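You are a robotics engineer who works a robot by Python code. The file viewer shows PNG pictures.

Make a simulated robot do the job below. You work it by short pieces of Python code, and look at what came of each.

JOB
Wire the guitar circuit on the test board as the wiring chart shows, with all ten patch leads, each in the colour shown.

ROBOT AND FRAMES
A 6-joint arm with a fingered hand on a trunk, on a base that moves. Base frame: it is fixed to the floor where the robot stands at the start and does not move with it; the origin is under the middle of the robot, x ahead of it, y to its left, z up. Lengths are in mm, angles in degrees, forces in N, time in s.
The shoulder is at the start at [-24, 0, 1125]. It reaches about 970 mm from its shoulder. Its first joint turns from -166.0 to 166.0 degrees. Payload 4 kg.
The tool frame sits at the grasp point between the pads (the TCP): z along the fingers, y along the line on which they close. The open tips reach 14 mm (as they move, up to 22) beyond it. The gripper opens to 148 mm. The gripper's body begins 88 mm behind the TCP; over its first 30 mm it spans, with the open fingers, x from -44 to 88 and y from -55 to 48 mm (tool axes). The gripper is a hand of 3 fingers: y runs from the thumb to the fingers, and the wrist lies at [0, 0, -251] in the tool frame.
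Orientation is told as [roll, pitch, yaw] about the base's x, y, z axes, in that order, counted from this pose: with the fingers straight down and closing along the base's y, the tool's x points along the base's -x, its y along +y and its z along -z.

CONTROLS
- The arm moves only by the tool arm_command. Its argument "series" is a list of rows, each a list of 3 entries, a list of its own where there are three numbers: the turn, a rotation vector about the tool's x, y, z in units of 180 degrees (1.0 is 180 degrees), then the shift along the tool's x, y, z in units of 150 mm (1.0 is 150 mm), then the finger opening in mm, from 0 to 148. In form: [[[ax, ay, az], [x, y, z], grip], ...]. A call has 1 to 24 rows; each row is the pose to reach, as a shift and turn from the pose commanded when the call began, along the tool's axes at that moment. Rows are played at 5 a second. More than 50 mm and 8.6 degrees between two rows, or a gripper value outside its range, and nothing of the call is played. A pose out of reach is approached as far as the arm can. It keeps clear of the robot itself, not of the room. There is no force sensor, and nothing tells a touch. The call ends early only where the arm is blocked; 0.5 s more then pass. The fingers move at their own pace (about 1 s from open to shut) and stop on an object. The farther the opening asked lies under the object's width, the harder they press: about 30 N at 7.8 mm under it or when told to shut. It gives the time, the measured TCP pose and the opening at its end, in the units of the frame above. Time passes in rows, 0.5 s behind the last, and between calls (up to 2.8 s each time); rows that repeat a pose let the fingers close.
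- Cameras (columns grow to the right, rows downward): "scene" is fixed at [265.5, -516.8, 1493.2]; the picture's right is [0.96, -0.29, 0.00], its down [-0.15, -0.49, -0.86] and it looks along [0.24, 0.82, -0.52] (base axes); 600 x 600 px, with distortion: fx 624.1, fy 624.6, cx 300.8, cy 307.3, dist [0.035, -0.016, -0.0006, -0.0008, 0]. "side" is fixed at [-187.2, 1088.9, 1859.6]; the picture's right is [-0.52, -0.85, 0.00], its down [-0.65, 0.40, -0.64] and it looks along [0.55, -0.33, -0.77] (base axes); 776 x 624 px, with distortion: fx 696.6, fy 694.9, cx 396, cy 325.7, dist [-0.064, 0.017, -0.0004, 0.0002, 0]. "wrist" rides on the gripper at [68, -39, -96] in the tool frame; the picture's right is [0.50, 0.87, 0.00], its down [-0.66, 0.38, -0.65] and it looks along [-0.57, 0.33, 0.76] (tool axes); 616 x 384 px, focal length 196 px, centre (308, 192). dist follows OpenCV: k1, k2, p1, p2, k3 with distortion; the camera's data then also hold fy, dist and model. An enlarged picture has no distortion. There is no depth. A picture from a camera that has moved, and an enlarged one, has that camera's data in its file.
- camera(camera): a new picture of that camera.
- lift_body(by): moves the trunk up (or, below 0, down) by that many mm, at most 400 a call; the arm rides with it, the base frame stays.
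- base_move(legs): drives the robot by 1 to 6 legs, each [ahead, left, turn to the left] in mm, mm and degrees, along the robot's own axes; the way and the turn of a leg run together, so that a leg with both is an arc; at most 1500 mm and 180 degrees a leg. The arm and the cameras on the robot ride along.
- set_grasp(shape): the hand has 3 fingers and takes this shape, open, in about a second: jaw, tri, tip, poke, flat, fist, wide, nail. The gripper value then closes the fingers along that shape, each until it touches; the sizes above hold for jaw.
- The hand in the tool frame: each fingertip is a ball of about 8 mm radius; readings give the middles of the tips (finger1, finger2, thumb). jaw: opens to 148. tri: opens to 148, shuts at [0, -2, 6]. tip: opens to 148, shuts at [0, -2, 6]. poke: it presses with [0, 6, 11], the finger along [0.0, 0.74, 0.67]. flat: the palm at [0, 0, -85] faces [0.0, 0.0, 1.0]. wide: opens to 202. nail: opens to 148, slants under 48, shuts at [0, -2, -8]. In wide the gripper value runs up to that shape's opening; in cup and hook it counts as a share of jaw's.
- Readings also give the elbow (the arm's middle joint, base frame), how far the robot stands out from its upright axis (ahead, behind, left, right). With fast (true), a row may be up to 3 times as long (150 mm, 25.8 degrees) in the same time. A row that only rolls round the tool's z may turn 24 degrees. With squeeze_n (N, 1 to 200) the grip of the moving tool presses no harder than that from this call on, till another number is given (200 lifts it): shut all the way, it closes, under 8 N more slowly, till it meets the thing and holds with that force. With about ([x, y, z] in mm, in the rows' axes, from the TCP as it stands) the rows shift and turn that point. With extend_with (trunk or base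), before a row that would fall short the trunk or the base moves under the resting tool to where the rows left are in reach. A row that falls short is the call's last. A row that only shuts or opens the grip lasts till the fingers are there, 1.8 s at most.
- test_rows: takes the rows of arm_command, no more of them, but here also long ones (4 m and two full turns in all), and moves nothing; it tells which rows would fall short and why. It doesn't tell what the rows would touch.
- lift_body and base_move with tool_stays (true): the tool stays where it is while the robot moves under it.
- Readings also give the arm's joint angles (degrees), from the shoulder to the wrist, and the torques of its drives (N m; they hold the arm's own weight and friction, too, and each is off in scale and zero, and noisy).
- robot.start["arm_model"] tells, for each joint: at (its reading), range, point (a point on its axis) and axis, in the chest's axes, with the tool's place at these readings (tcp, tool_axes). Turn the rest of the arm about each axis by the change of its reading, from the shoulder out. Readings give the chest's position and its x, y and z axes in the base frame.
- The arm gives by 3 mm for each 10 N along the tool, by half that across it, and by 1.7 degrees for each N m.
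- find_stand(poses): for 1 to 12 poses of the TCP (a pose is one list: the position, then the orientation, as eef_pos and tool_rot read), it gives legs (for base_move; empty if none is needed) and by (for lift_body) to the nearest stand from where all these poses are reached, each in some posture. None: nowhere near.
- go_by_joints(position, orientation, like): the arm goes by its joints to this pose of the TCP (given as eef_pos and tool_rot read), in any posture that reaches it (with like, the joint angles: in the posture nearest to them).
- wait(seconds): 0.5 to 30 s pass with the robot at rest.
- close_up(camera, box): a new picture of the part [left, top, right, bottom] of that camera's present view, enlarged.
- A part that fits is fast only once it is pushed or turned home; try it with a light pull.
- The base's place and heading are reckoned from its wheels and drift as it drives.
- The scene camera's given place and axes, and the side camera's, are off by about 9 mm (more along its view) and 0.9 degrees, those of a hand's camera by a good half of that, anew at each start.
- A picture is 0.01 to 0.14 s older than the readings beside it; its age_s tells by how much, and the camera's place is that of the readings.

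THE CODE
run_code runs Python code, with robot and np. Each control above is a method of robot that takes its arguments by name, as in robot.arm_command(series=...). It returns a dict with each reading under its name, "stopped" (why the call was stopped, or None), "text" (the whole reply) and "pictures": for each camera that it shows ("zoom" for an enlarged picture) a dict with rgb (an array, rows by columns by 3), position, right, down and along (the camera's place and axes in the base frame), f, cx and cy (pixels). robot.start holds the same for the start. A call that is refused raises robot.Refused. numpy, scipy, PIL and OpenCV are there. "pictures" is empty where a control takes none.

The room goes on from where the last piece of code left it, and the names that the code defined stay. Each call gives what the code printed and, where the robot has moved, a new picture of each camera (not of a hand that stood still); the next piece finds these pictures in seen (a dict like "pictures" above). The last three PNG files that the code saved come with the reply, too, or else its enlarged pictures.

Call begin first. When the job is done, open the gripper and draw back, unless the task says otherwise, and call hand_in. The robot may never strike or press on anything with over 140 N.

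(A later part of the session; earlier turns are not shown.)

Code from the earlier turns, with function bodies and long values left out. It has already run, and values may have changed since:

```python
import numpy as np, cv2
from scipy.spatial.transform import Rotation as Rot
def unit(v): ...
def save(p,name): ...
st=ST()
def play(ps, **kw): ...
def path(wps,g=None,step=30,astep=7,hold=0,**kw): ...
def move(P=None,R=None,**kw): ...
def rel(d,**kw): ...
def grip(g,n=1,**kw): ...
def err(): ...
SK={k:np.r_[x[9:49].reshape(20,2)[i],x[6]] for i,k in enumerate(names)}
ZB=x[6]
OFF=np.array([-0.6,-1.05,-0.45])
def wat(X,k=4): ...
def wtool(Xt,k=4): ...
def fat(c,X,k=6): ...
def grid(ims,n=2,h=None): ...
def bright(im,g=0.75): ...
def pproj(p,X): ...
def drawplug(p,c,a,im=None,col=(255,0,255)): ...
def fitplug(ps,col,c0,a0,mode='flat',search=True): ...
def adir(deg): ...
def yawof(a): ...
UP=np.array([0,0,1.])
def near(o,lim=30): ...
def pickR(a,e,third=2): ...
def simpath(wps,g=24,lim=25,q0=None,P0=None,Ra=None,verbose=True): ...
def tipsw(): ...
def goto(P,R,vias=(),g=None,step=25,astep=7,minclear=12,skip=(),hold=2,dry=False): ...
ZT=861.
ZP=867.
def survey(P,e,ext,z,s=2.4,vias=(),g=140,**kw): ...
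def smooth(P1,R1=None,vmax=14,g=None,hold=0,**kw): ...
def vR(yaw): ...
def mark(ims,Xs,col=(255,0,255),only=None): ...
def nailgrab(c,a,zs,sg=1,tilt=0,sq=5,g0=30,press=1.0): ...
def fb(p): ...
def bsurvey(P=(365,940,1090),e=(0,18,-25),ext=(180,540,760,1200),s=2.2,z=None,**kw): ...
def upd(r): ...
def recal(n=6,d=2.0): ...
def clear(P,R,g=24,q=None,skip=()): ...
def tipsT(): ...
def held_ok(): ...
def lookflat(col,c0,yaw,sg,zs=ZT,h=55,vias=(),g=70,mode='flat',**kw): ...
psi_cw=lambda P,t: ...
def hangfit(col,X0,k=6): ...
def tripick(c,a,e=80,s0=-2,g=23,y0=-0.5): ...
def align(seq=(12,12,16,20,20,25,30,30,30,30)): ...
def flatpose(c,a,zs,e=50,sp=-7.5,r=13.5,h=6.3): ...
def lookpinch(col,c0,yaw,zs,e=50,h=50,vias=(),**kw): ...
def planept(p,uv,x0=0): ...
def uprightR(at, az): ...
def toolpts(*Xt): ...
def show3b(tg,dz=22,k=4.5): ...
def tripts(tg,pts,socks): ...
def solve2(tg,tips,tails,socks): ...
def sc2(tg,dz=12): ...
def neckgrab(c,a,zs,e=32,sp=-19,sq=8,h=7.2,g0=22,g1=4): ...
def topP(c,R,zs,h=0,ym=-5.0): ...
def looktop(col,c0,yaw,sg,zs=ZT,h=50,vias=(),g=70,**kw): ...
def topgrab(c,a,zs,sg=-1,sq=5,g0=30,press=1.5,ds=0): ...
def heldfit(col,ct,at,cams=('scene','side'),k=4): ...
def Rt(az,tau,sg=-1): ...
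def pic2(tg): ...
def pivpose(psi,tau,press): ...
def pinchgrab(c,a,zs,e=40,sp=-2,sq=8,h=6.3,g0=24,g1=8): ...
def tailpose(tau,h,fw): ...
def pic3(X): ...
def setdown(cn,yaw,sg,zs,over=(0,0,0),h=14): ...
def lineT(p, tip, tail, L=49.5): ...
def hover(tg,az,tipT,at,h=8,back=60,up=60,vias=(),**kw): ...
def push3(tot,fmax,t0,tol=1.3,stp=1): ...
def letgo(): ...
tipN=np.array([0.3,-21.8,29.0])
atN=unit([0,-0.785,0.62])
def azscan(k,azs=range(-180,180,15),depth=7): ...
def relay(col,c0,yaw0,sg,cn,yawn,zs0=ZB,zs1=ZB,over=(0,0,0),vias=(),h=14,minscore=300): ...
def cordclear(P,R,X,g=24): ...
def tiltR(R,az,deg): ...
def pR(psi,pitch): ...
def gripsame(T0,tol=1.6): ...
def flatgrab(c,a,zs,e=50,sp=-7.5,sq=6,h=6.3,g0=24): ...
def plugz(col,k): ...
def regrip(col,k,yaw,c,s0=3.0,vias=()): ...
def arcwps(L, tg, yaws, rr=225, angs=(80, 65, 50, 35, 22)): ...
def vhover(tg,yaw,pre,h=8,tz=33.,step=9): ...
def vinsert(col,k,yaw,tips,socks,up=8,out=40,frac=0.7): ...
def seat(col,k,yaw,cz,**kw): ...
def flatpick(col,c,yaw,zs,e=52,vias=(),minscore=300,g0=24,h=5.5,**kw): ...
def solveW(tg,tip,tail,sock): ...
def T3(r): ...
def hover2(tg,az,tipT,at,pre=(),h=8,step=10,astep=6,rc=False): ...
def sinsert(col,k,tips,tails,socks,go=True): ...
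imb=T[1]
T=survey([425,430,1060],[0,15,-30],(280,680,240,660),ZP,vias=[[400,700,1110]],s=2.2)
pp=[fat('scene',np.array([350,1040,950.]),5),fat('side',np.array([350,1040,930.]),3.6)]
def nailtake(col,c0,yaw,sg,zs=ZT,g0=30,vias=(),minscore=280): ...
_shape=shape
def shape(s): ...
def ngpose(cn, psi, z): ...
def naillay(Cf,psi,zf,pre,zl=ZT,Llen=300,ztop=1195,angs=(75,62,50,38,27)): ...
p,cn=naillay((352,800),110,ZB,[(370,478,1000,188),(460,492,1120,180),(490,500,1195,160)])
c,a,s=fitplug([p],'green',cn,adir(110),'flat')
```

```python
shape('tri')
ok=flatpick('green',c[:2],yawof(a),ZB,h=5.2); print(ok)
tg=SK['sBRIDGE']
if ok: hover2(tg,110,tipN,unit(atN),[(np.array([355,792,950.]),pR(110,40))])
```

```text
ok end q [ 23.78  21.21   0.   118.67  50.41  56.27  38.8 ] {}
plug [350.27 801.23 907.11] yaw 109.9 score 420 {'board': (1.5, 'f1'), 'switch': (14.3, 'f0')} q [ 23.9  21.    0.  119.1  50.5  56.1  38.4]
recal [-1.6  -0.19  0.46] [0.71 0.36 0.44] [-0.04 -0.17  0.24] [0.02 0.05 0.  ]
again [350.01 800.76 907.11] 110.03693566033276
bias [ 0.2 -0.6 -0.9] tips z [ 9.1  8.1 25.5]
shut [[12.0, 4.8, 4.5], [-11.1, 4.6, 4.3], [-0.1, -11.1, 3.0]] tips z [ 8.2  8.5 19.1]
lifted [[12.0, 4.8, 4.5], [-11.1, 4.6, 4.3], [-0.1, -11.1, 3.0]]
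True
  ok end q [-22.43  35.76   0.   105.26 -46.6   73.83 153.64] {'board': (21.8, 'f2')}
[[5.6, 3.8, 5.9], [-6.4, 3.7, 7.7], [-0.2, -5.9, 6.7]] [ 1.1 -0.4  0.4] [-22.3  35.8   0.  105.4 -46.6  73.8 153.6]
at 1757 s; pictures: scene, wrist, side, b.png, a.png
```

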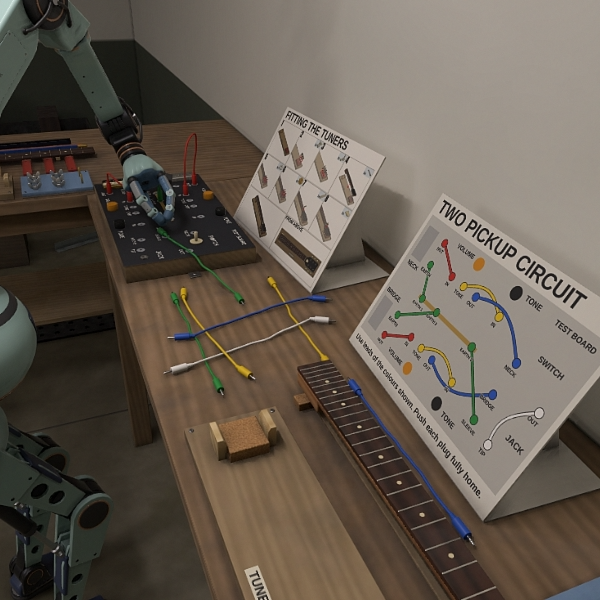

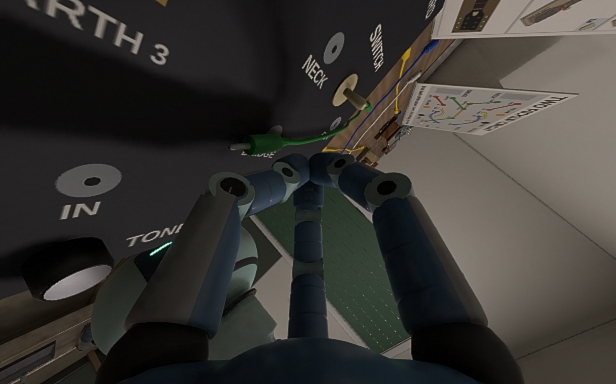

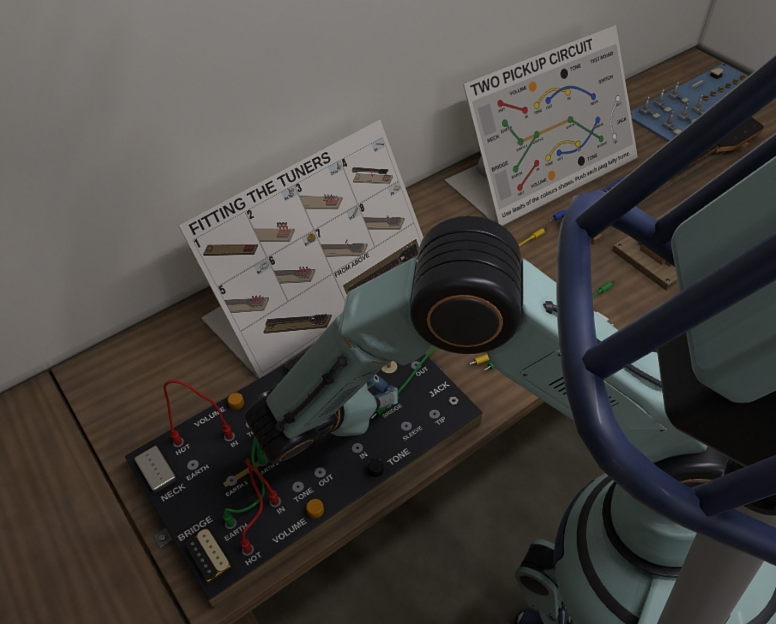

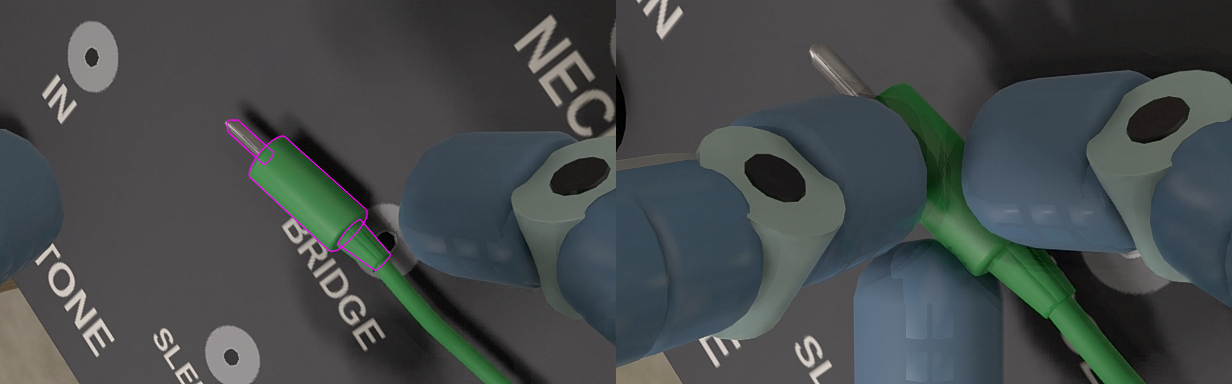

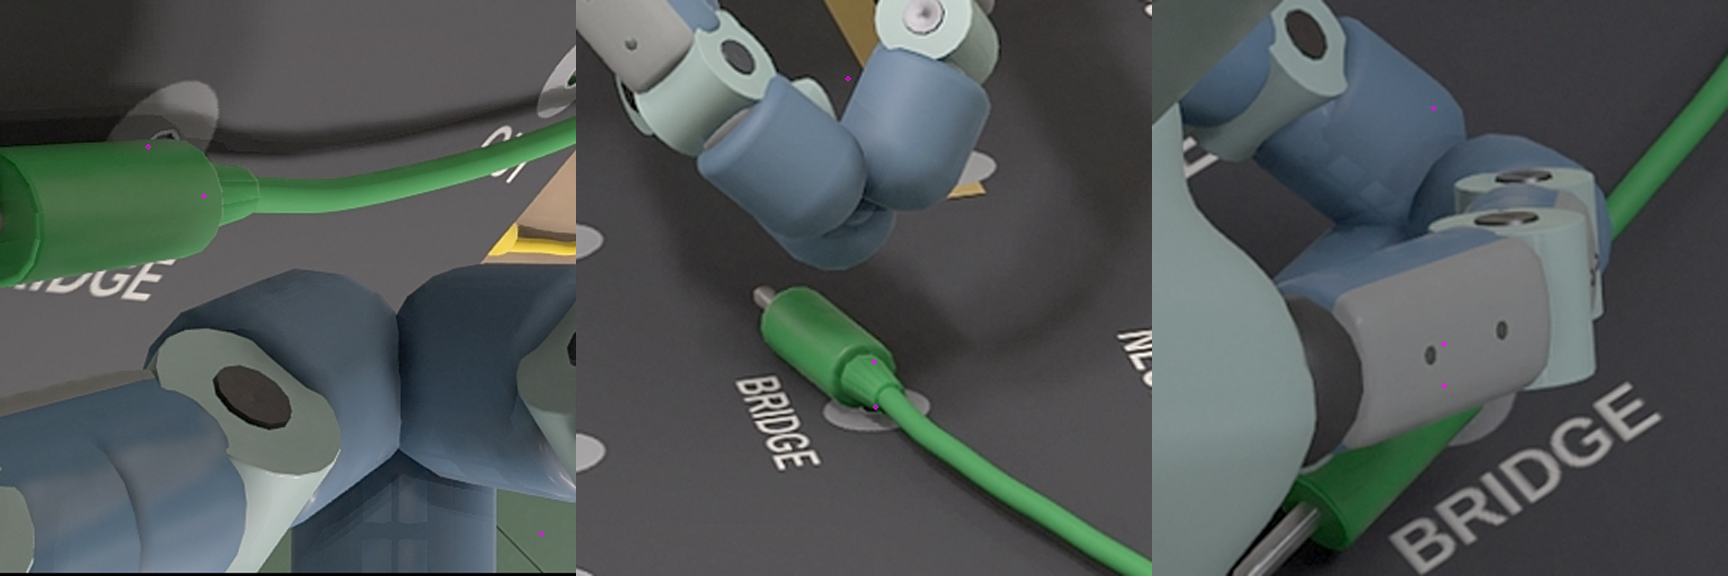

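```python
def flatgrab(c,a,zs,e=50,sp=-7.5,sq=6,h=6.3,g0=24,gf=0):
    r0=8+g0/2; P0,R=flatpose(c,a,zs,e,sp,r0,h); P1,_=flatpose(c,a,zs,e,sp,13.5,h)
    P0[:2]=P1[:2]
    move(P0+UP*22-R[:,2]*8-OFF,R,g=g0,step=12,astep=4,hold=2); move(P0+UP*5-OFF,step=6,hold=1)
    E=[err()[0]-OFF]
    for d in (-0.5,0.5,-0.5): rel([0,0,d],hold=1); E.append(err()[0]-OFF)
    D=OFF+np.mean(E,0)
    move(P0-D,step=2,hold=1)
    print('bias',np.mean(E,0).round(1),'tips z',(tipsw()[:,2]-zs).round(1))
    rows=[]
    for g in (20,16,12):
        if g>g0-3 or g<gf+3.2: continue
        Pg,_=flatpose(c,a,zs,e,sp,8+g/2,h); Pg[:2]=P1[:2]; rows+=[(Pg-D,R,g)]*2
    play(rows,squeeze_n=sq); play([(P1-D,R,gf)]*5,squeeze_n=sq)
    print('shut',st.r['fingertips'],'tips z',(tipsw()[:,2]-zs).round(1))
def flatpick(col,c,yaw,zs,e=52,vias=(),minscore=300,g0=24,h=5.5,gf=0,sq=5.5,sp=-8,**kw):
    c0=np.array(c,float); c,a,s=lookpinch(col,c,yaw,zs,e=e,vias=vias,**kw); assert s>minscore and np.linalg.norm(c[:2]-c0[:2])<25
    recal(4); p=wat(c,4); c,a,s=fitplug([p],col,c,a,'flat',search=False); print('again',c,yawof(a)); st.pk=(c,a)
    flatgrab(c,a,zs,e=e,sp=sp,sq=sq,h=h,g0=g0,gf=gf); rel([0,0,20],step=4,hold=2); T=tipsT(); print('lifted',T.tolist())
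    save(np.hstack([drawplug(p,c,a),bright(wtool([0,-2,8],5))]),'b.png')
    return abs(T[0,0]-T[1,0])>21.5 and T[2,1]<-9.3
rel([0,0,40],step=10)
ok=flatpick('green',(350,805),112,ZB,h=6.0,gf=8,sq=10); print(ok)
for i in range(3):
    rel([0,0,3 if i%2==0 else -3],hold=8); print(st.r['fingertips'])
ct,at,ims=heldfit('green',(0,-1,12.6),atN); save(np.hstack(ims),'a.png')
```

```text
ok end q [ 22.96  22.04   0.   116.97  48.74  57.52  38.67] {}
plug [353.43 795.18 907.11] yaw 109.5 score 414 {'board': (1.6, 'f0'), 'switch': (7.8, 'f0')} q [ 23.2  22.    0.  117.1  48.7  57.6  38.4]
recal [-0.03 -0.18  0.13] [0.52 0.87 0.81] [ 0.04 -0.09  0.1 ] [0. 0. 0.]
again [353.69 794.99 907.11] 109.6193689750258
bias [ 0.7 -0.2 -1.3] tips z [ 7.9  7.7 26.2]
shut [[11.7, 4.0, 3.8], [-10.4, 2.6, 4.4], [-0.1, -8.8, 2.4]] tips z [10.5 10.9 19.5]
lifted [[11.1, 4.2, 3.7], [-10.6, 4.4, 3.9], [-0.1, -8.8, 2.4]]
False
[[11.2, 2.4, 4.3], [-11.2, 3.3, 3.9], [-0.1, -8.8, 2.4]]
[[11.2, 2.4, 4.3], [-11.2, 3.6, 4.1], [-0.6, -7.0, 1.4]]
[[10.1, 4.0, 3.4], [-11.2, 3.6, 4.1], [-0.6, -7.0, 1.4]]
in hand c [-0.23 -0.54 13.37] a [ 0.   -0.75  0.66] gamma 49 score 122
at 1782 s; pictures: scene, wrist, side, b.png, a.png
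```

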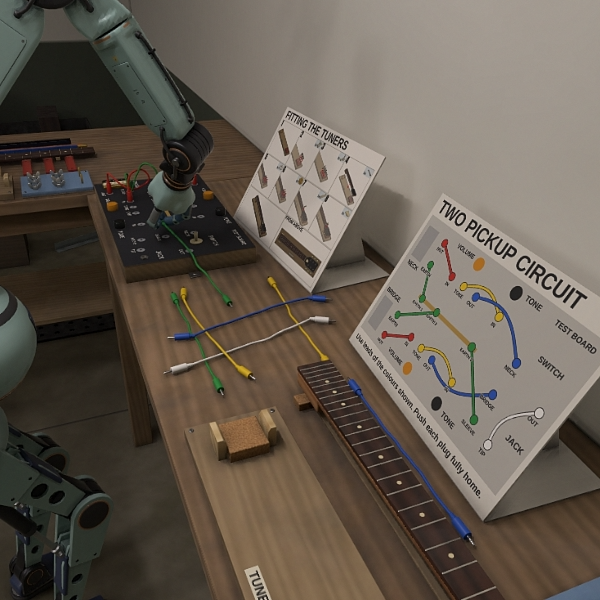

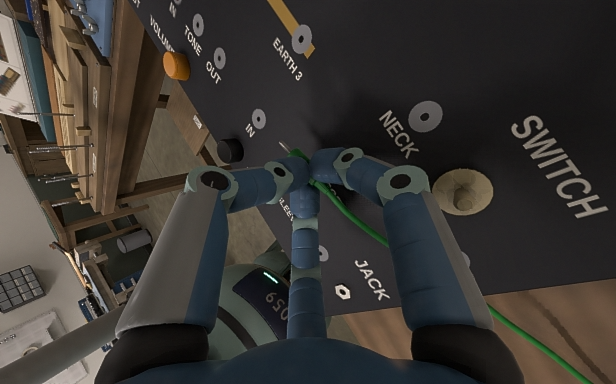

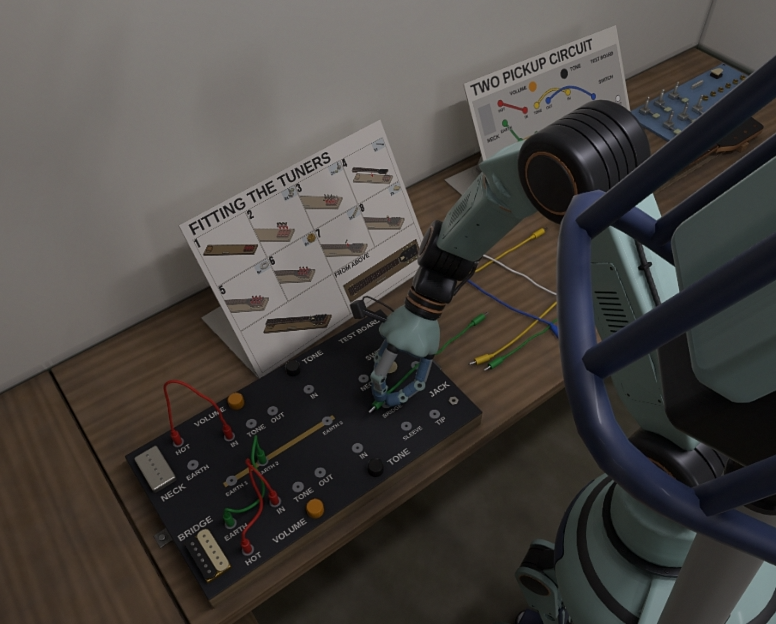

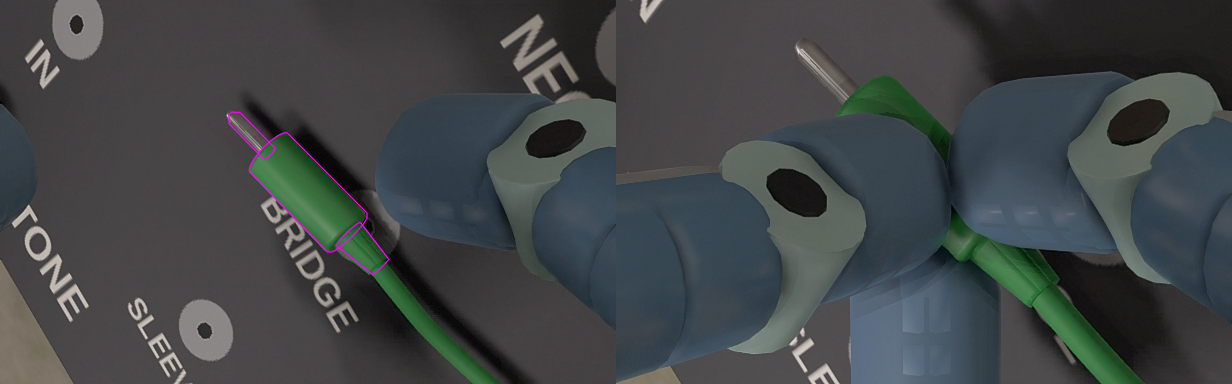

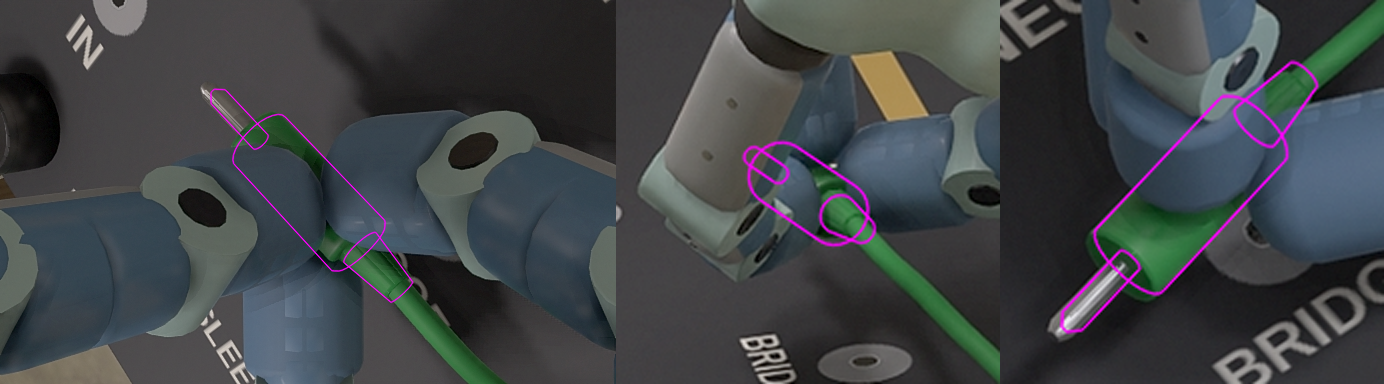

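```python
def flatput(cn,psi,zs,e,sp=-8):
    P,R=flatpose(np.r_[cn[:2],zs+6.],adir(psi),zs,e,sp,13.5,7.5)
    move(P+UP*10-OFF,R,step=10,astep=6); move(P-OFF,R,step=3,hold=1); grip(24,3); rel([0,0,35],step=10)
flatput((343,825),110,ZB,52)
def trial(col,c,yaw,e,sq,h,sp=-8,T=3):
    ok=flatpick(col,c,yaw,ZB,e=e,h=h,sq=sq,sp=sp); c,a=st.pk
    for i in range(T):
        rel([0,0,2 if i%2==0 else -2],hold=8); print('   ',st.r['fingertips'])
    return c,a
for e_ in (52,45,38):
    P,R=flatpose(np.array([343,825,ZB+6]),adir(110),ZB,e_); print(e_,near(clear(P,R,24),25))
c,a=trial('green',(343,825),110,44,4.5,5.3)
ct,at,ims=heldfit('green',(0,-1,12.6),(0,-0.7,0.7)); save(np.hstack(ims),'a.png')
```

```text
52 {'board': (1.5, 'f0')}
45 {'board': (0.1, 'f0')}
38 {'board': (-1.3, 'f0'), 'switch': (18.9, 'f0')}
  ok end q [ 24.17  24.98   0.   118.04  56.64  61.43  32.5 ] {}
plug [341.6  828.09 907.11] yaw 108.3 score 416 {'board': (0.0, 'f0')} q [ 24.4  25.    0.  118.1  56.8  61.5  32.2]
recal [ 0.7  -0.09 -0.  ] [0.3  0.51 0.15] [ 0.1   0.01 -0.1 ] [0.01 0.04 0.  ]
again [342.24 827.8  907.11] 108.09950231573907
bias [-0.9  1.4 -0.2] tips z [ 8.5  7.6 27.9]
shut [[11.3, 4.6, 3.6], [-12.1, 5.1, 4.8], [0.1, -11.9, 4.4]] tips z [ 7.6  6.4 18.9]
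lifted [[11.3, 4.6, 3.6], [-12.1, 5.1, 4.8], [0.1, -11.9, 4.4]]
    [[11.5, 6.1, 3.6], [-12.1, 5.1, 4.8], [0.1, -11.9, 4.4]]
    [[11.5, 6.1, 3.6], [-12.1, 5.1, 4.8], [0.1, -11.9, 4.4]]
    [[11.5, 6.1, 3.6], [-12.1, 5.1, 4.8], [0.1, -11.9, 4.4]]
in hand c [-0.51  2.11 13.68] a [ 0.02 -0.67  0.74] gamma 42 score 154
at 1817 s; pictures: scene, wrist, side, b.png, a.png
```

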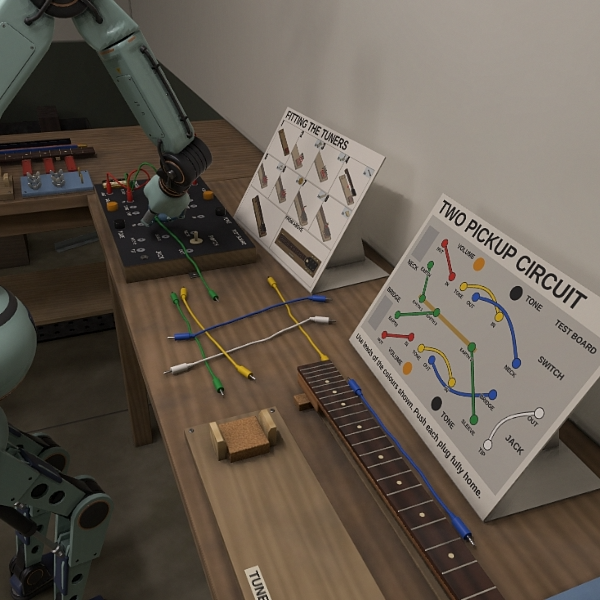

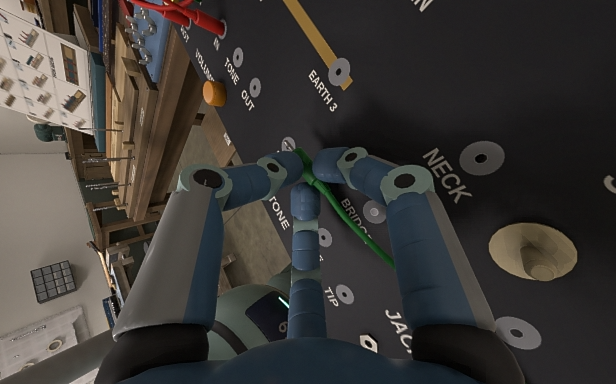

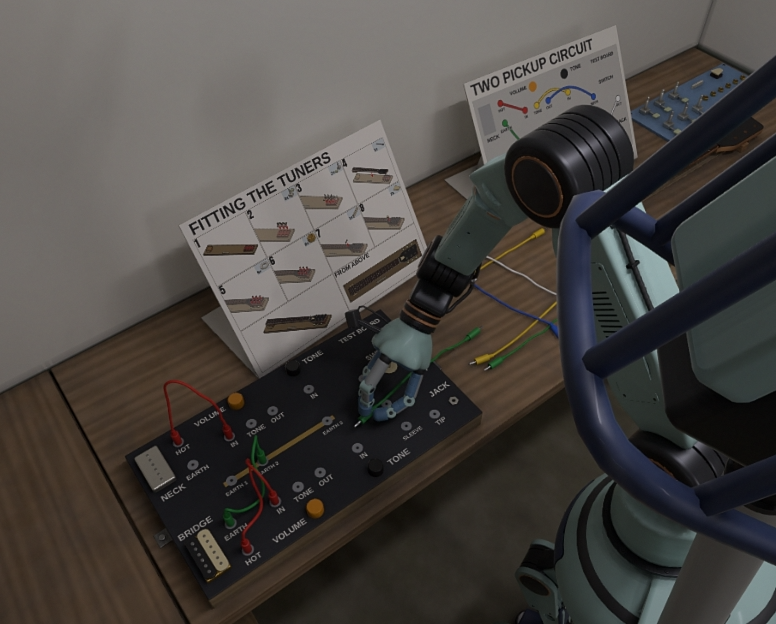

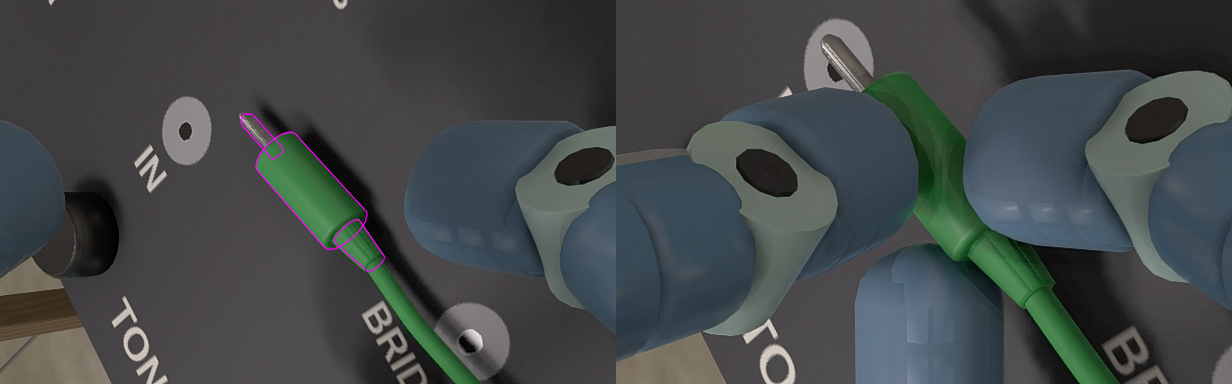

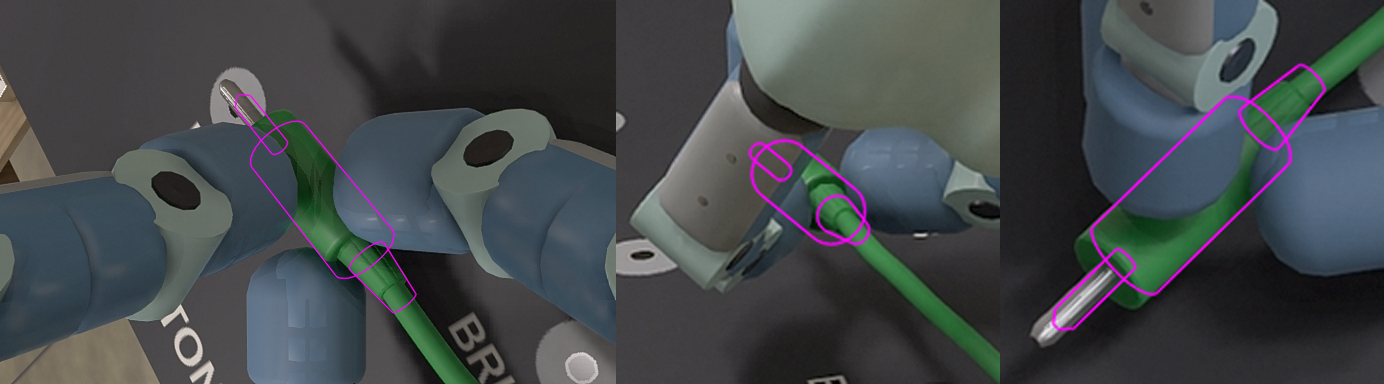

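```python
E_=44
def pR(psi,pitch): return tiltR(pickR(adir(psi),E_),psi,pitch)
at44=unit(np.array([0,-np.sin(np.radians(44)),np.cos(np.radians(44))])); tip44=np.array([0,0.3,14.3])+26.5*at44
tg=SK['sBRIDGE']
hover2(tg,110,tip44,at44,[(np.array([348,812,965.]),pR(110,40)),(np.array([355,792,965.]),pR(110,80))],h=9)
```

```text
ok end q [-20.39  31.35   0.   107.74 -43.5   67.47 149.93] {}
[[11.3, 4.9, 4.0], [-12.1, 5.1, 4.8], [0.1, -11.9, 4.4]] [-0.9  1.4 -1.3] [-20.3  31.3   0.  107.9 -43.5  67.4 150.2]
at 1823 s; pictures: scene, wrist, side, a.png
```

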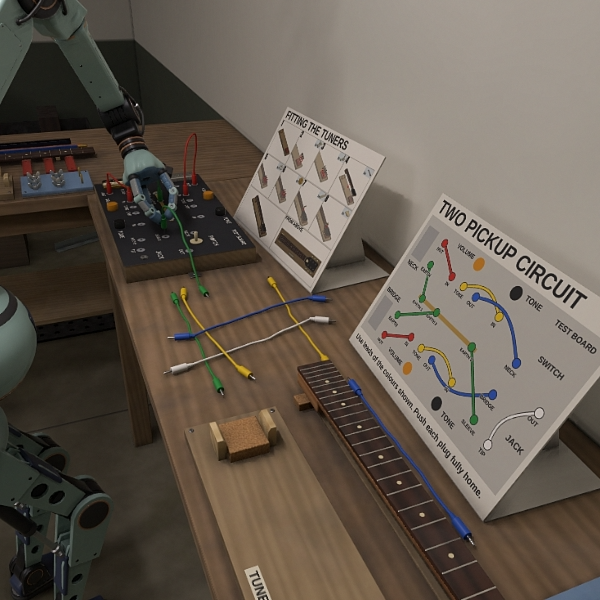

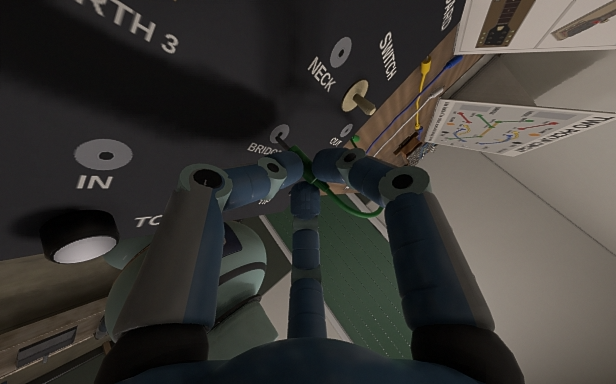

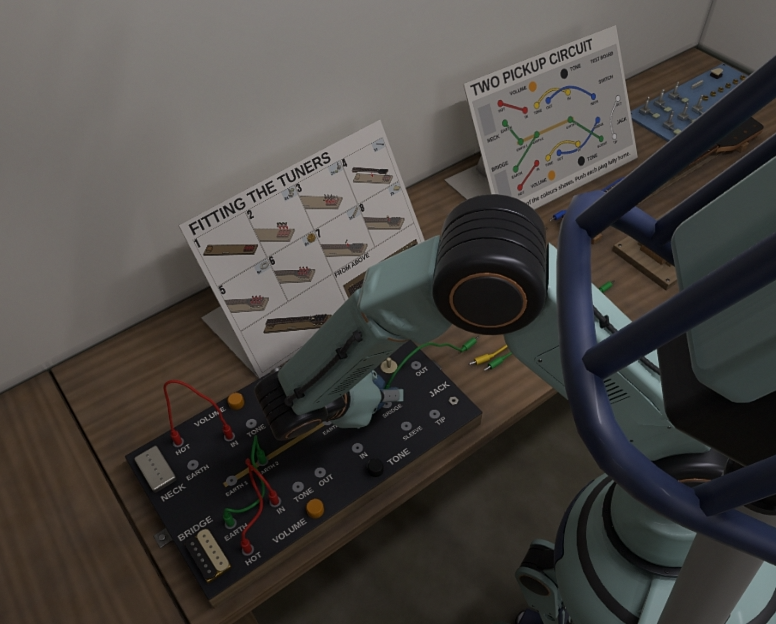

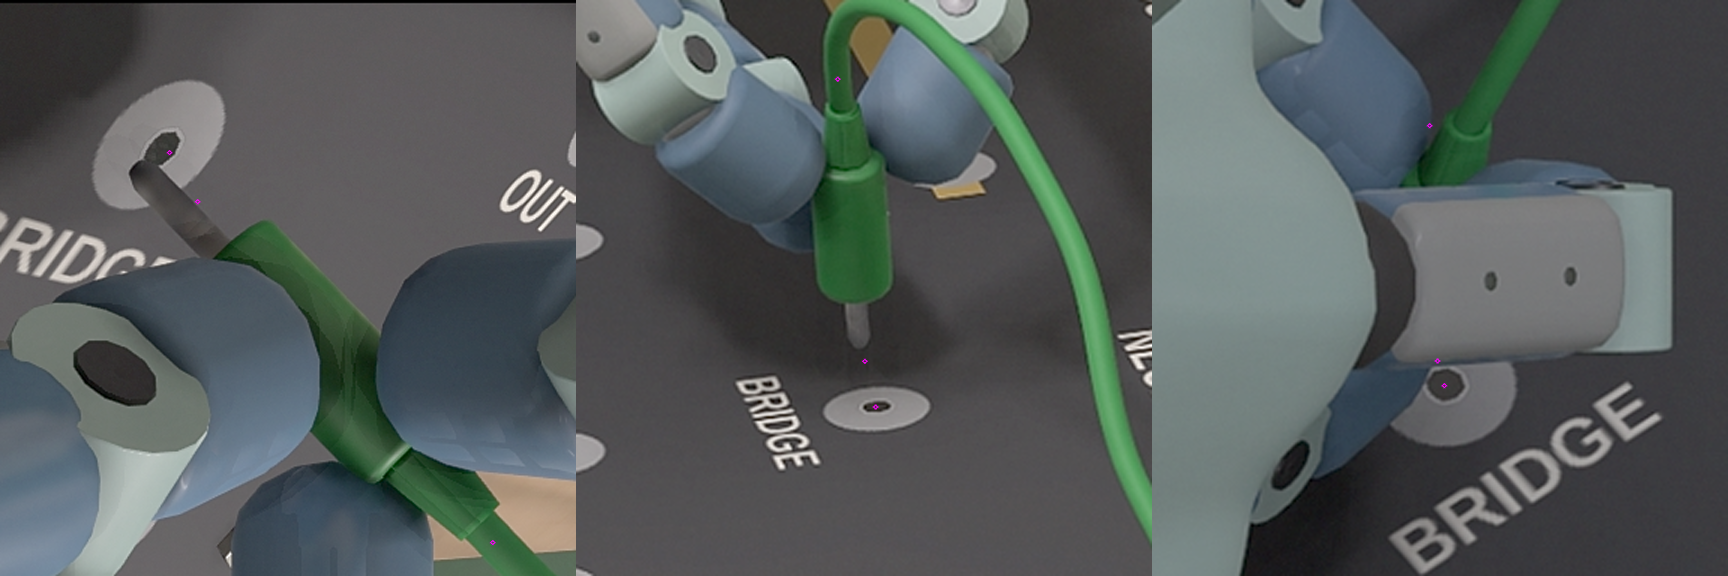

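```python
c=sinsert('green','sBRIDGE',[(137,167),(859,346),None],[(481,521),(841,109),(1468,125)],[(162,147),(876,407),(1445,384)]); print(c)
```

```text
tip-tg [-1.2  10.17  6.62] [0.1 0.1] tail-tg [-1.32 -3.52 54.2 ] [0.29 0.14 0.25] len 49.5 axis [ 0.    0.28 -0.96] tool [  2.73 -24.9   28.32] [ 0.1  -0.85  0.51]
-1 z 937.9 F -1.9 dtips 0.0 | -2 z 937.1 F -1.4 dtips 0.0 | -3 z 936.9 F -1.6 dtips 0.0 | 
-1 z 935.6 F -1.2 dtips 0.0 | -2 z 935.9 F -0.1 dtips 1.8 | 
depth 5.0 [[11.0, 6.7, 5.3], [-11.0, 5.9, 3.8], [0.1, -11.9, 4.4]]
open [[18.9, 10.7, 6.5], [-20.1, 12.4, 5.7], [-0.2, -23.4, 6.7]] [-1.58 -0.16 -0.61]
sBRIDGE centre [ 2.7 -6.1 23.8] axis [-0.07  0.21 -0.97] score 374
None
at 1832 s; pictures: scene, wrist, side, b.png, a.png
```

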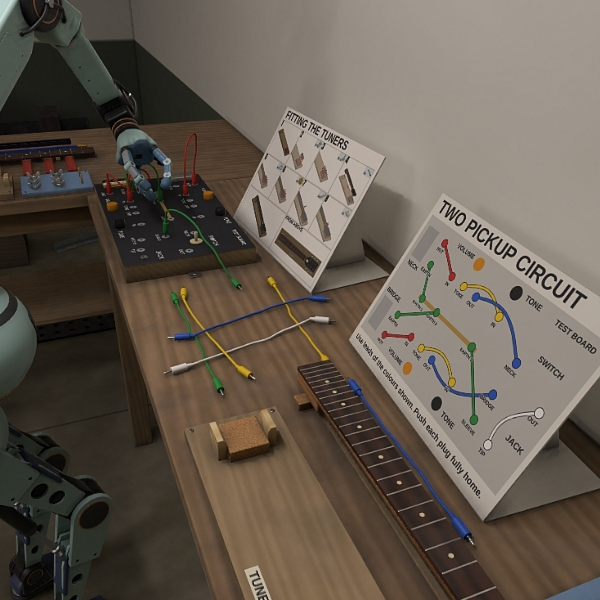

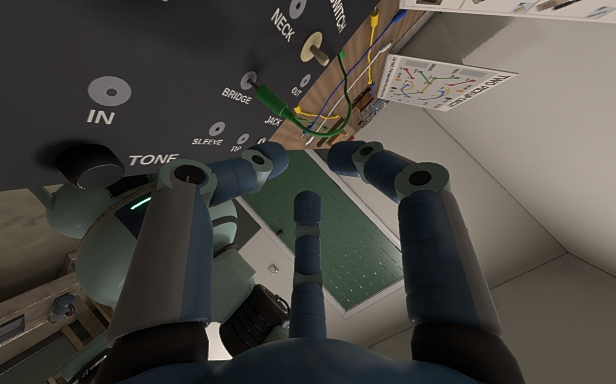

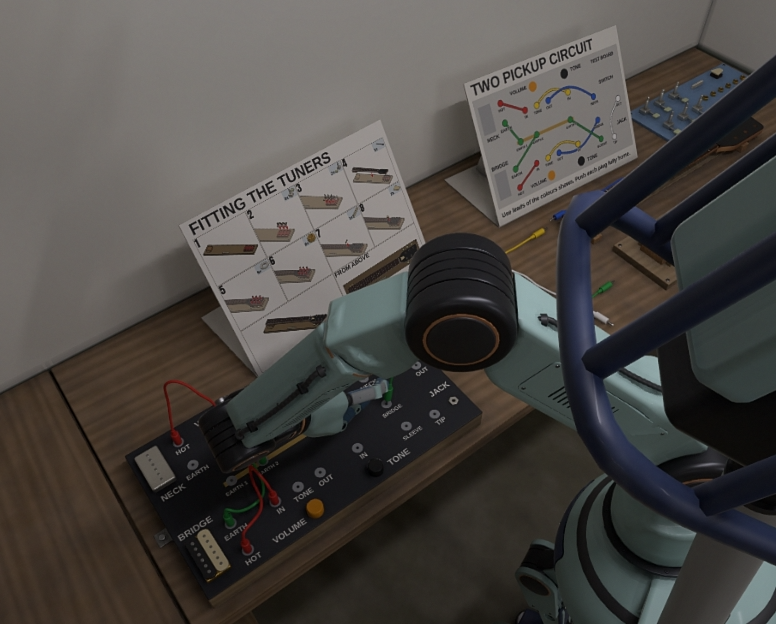

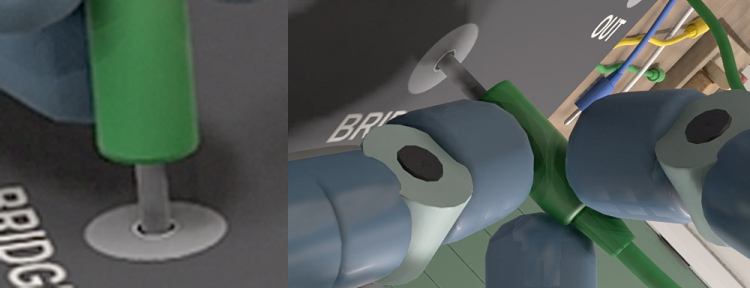

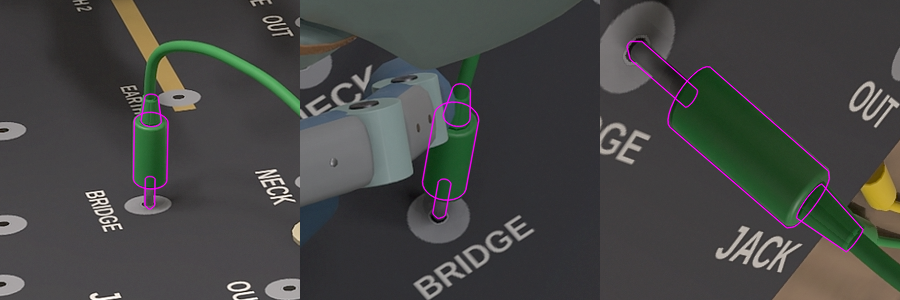

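```python
def regrip(col,k,yaw,s0=3.0,vias=()):
    c,a,s,pp=plugz(col,k); tg=SK[k]; assert np.linalg.norm(c[:2]-tg[:2])<10 and 15<c[2]-ZB<26 and s>100
    R=vR(yaw); G=c-a*s0; P=G+UP*6
    goto(P+UP*60-OFF,R,g=32,vias=vias,hold=1,step=12,astep=5); move(P+UP*16-OFF,step=8,hold=1); recal(4)
    p=wat(c,5); c2,a2,s2=fitplug([p,fb(fat('scene',c,6))],col,c,a,'free',search=False); print('again',(c2-tg).round(1),a2,round(s2))
    assert np.linalg.norm(c2-c)<6
    move(P-OFF,step=4,hold=2)
    grip(15,1,squeeze_n=10); grip(0,5,squeeze_n=10); print('shut',st.r['fingertips']); assert held_ok()
    rel([0,0,18],step=3,hold=1); print('out',st.r['fingertips']); assert align((12,16,20,30,30))
regrip('green','sBRIDGE',205)
wps=[(np.array([385,745,1040.]),vR(205)),(np.array([420,690,1150.]),vR(205)),(np.array([400,740,1185.]),vR(195)),(np.array([395,885,1185.]),vR(175))]
ok,q,w,qs=simpath(wps,10); assert ok
path(wps,step=10,astep=4,hold=8); print(st.r['fingertips'])
pp=[fat('scene',np.array([390,850,1040.]),2.2),fat('side',np.array([390,850,1000.]),2.5)]
save(grid([bright(p) for p in pp],2,600),'a.png')
c,a,_=hangfit('green',np.array([390,830,977.]))
```

```text
sBRIDGE centre [ 2.6 -6.  23.8] axis [-0.08  0.21 -0.97] score 373
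  ok end q [  2.95  11.3    0.   116.85   0.57  44.18  91.19] {}
recal [-1.42  0.65 -0.75] [0.41 0.5  0.54] [-0.22  0.01 -0.2 ] [0. 0. 0.]
again [ 2.2 -5.7 24. ] [-0.08  0.18 -0.98] 343
shut [[9.9, 4.7, 5.3], [-10.0, 5.6, 4.4], [-0.4, -12.2, 4.0]]
out [[9.9, 4.7, 5.3], [-10.0, 5.6, 4.4], [-0.4, -12.2, 4.0]]
aligned [[9.7, 4.1, 2.4], [-9.8, 4.1, 3.6], [-0.3, -11.7, 3.4]] 14.1
  ok end q [ -6.86  12.36   0.    80.88  -0.93  79.14 131.5 ] {}
[[8.7, 3.7, 3.5], [-8.1, 4.2, 3.9], [-0.3, -11.7, 3.4]]
hang [390.92 837.8  975.9 ] [-0.01  0.01 -1.  ] res [0.34 0.34] score 345
at 1866 s; pictures: scene, wrist, side, a.png
```

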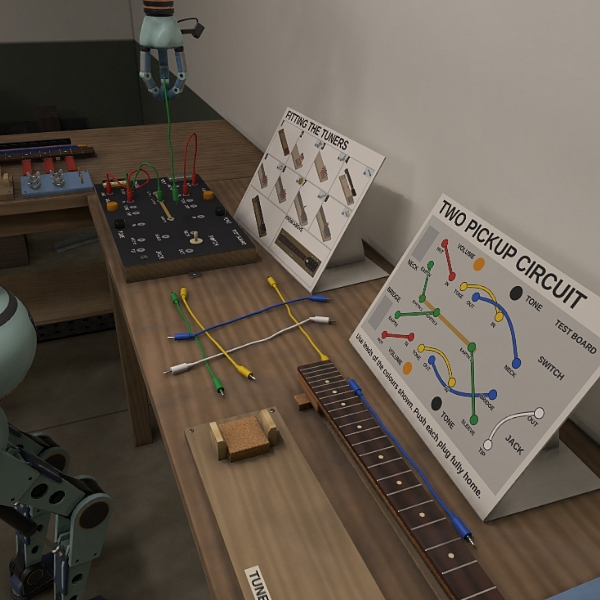

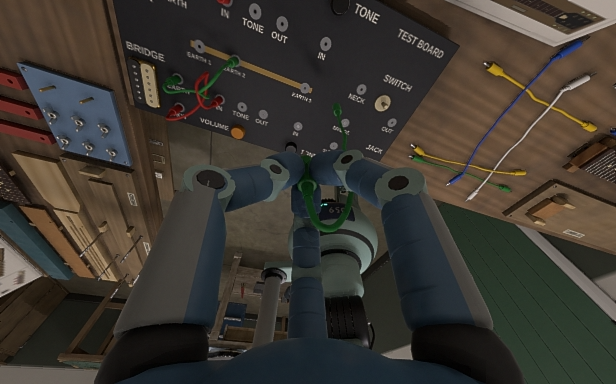

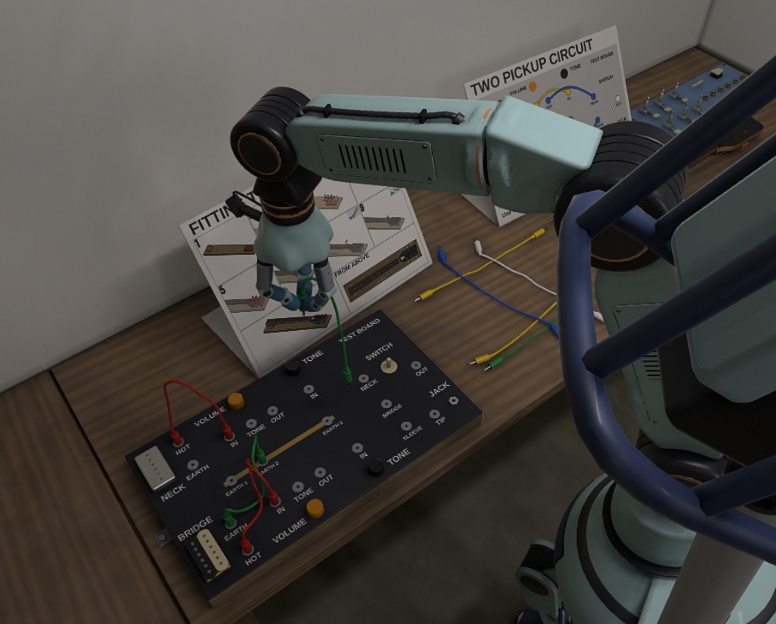

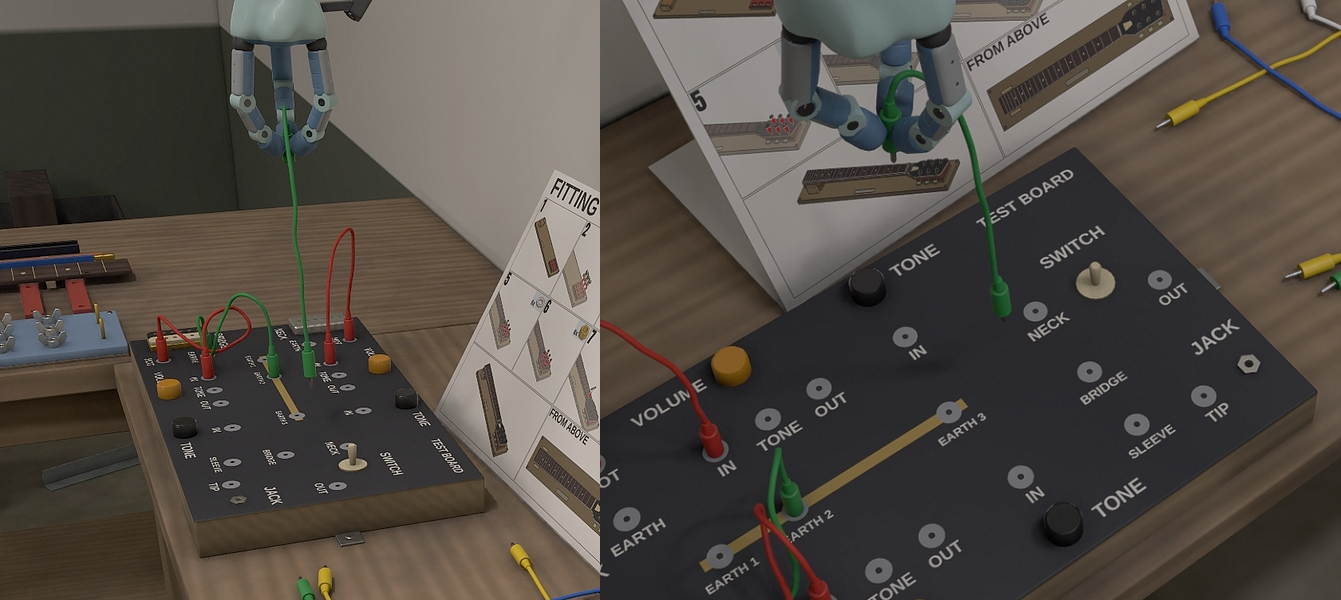

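```python
def hangtip(col,k,c0):
    tg=SK[k]; pp=[fb(fat('scene',c0,6)),fb(fat('side',c0,6))]
    c,a,s=fitplug(pp,col,c0,-UP,'free'); c,a,s=fitplug(pp,col,c,a,'free',search=False); X=c+a*26.5
    print('hang tip-tg',(X-tg).round(1),a,round(s)); return X,c,a
def show2(tg,dz=8,w=48):
    X=tg+[0,0,dz]; pp=[wat(X,6),fat('scene',X+[0,0,1],6),fat('side',X+[0,0,1],6)]; out=[]; st.v=[]
    for p in pp:
        ww=72 if p is not pp[2] else 48; uv=pproj(p,X).round().astype(int); im=np.pad(bright(p,0.65),((ww,ww),(ww,ww),(0,0)))[uv[1]:uv[1]+2*ww,uv[0]:uv[0]+2*ww]
        sc=288/ww; out.append(cv2.resize(im,None,fx=sc,fy=sc,interpolation=cv2.INTER_CUBIC)); st.v.append((p,uv-ww,sc))
    return out
tg=SK['E3']; d=tg+[0,0,7]-(c+a*26.5)
smooth(st.Pc+d,vmax=5,hold=10); upd(robot.wait(seconds=4))
for i in range(3):
    X,c,a=hangtip('green','E3',tg+[0,0,33]); upd(robot.wait(seconds=0.6))
save(np.hstack(mark(show2(tg),[tg,X])),'a.png')
```

```text
hang tip-tg [0.4 0.1 8.7] [-0.01  0.   -1.  ] 348
hang tip-tg [0.5 0.1 8.7] [-0.  0. -1.] 348
hang tip-tg [0.4 0.1 8.7] [-0.01  0.   -1.  ] 348
at 1881 s; pictures: scene, wrist, side, a.png
```

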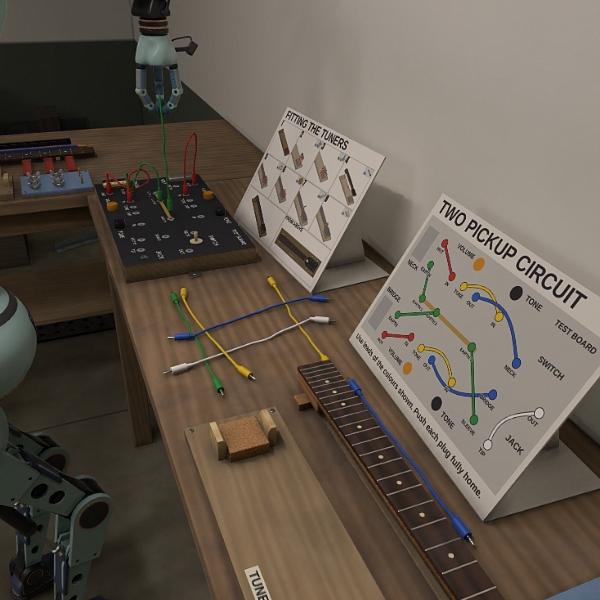

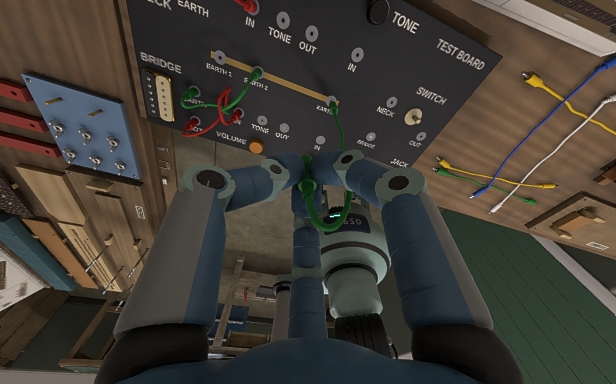

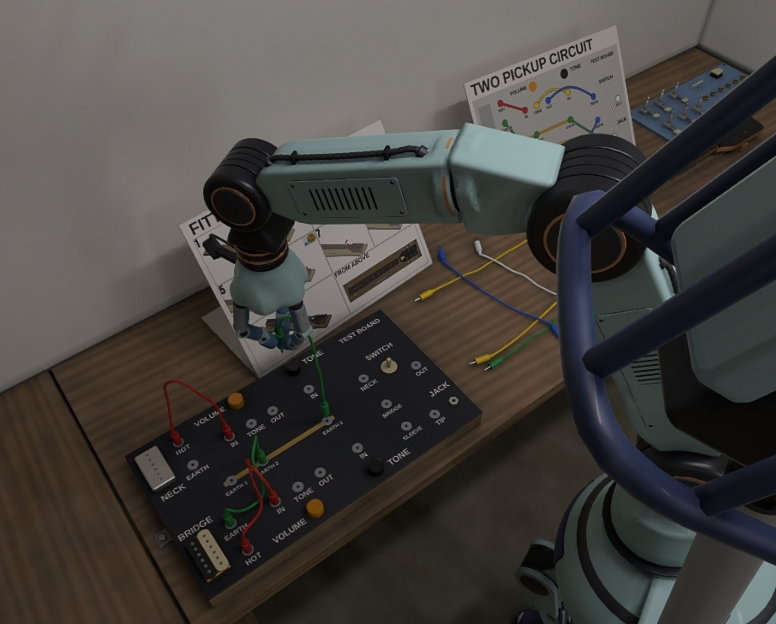

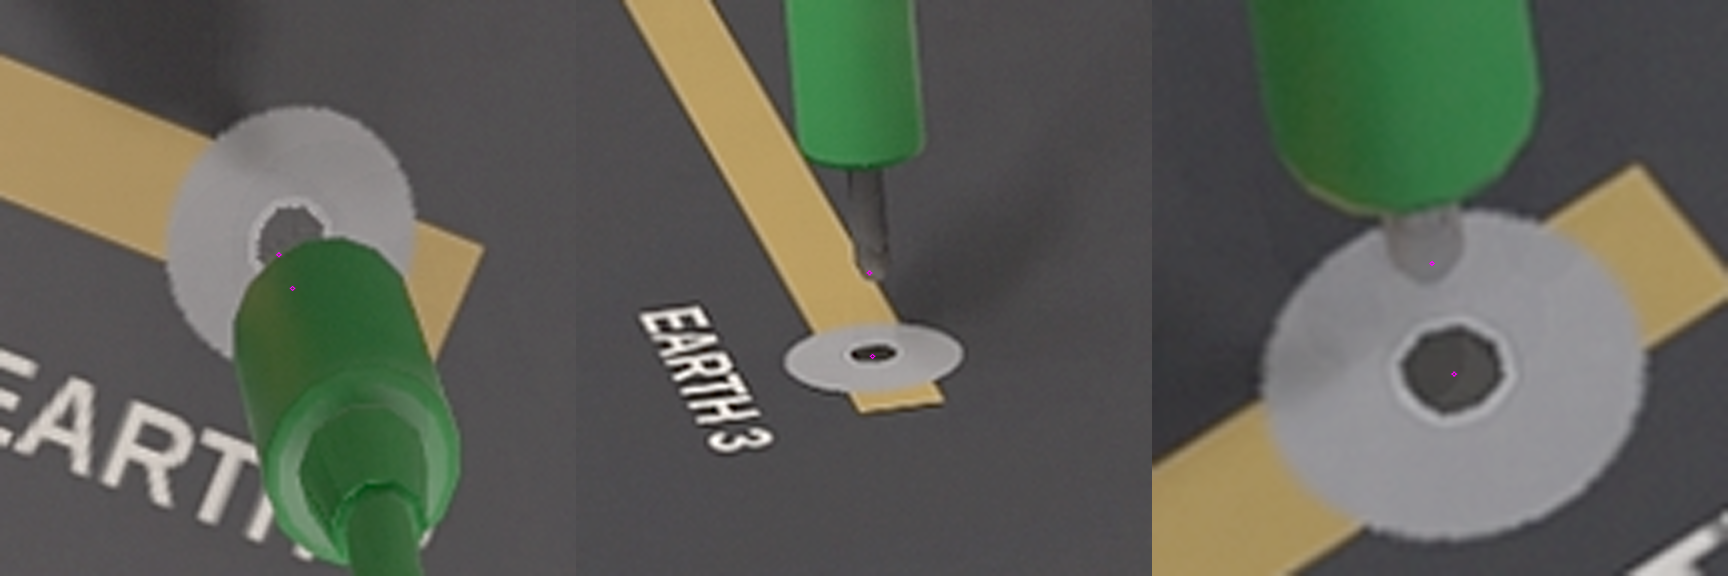

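```python
d=tg-X; rel([d[0],d[1],d[2]+2.5],step=1.2,hold=4)
X,c,a=hangtip('green','E3',tg+[0,0,29])
rel([0,0,-8],step=1.5,hold=3); X,c,a=hangtip('green','E3',tg+[0,0,24])
rel([0,0,-6],step=1.5,hold=3); X,c,a=hangtip('green','E3',tg+[0,0,24])
save(np.hstack(mark(show2(tg),[tg,X])),'a.png')
```

```text
hang tip-tg [ 0.6 -0.   8.6] [-0.  0. -1.] 348
hang tip-tg [ 2.2 -3.  -7.7] [ 0.05 -0.2  -0.98] 75
hang tip-tg [ -0.6 -21.4   1.5] [ 0.07 -0.53 -0.85] 326
at 1888 s; pictures: scene, wrist, side, a.png
```

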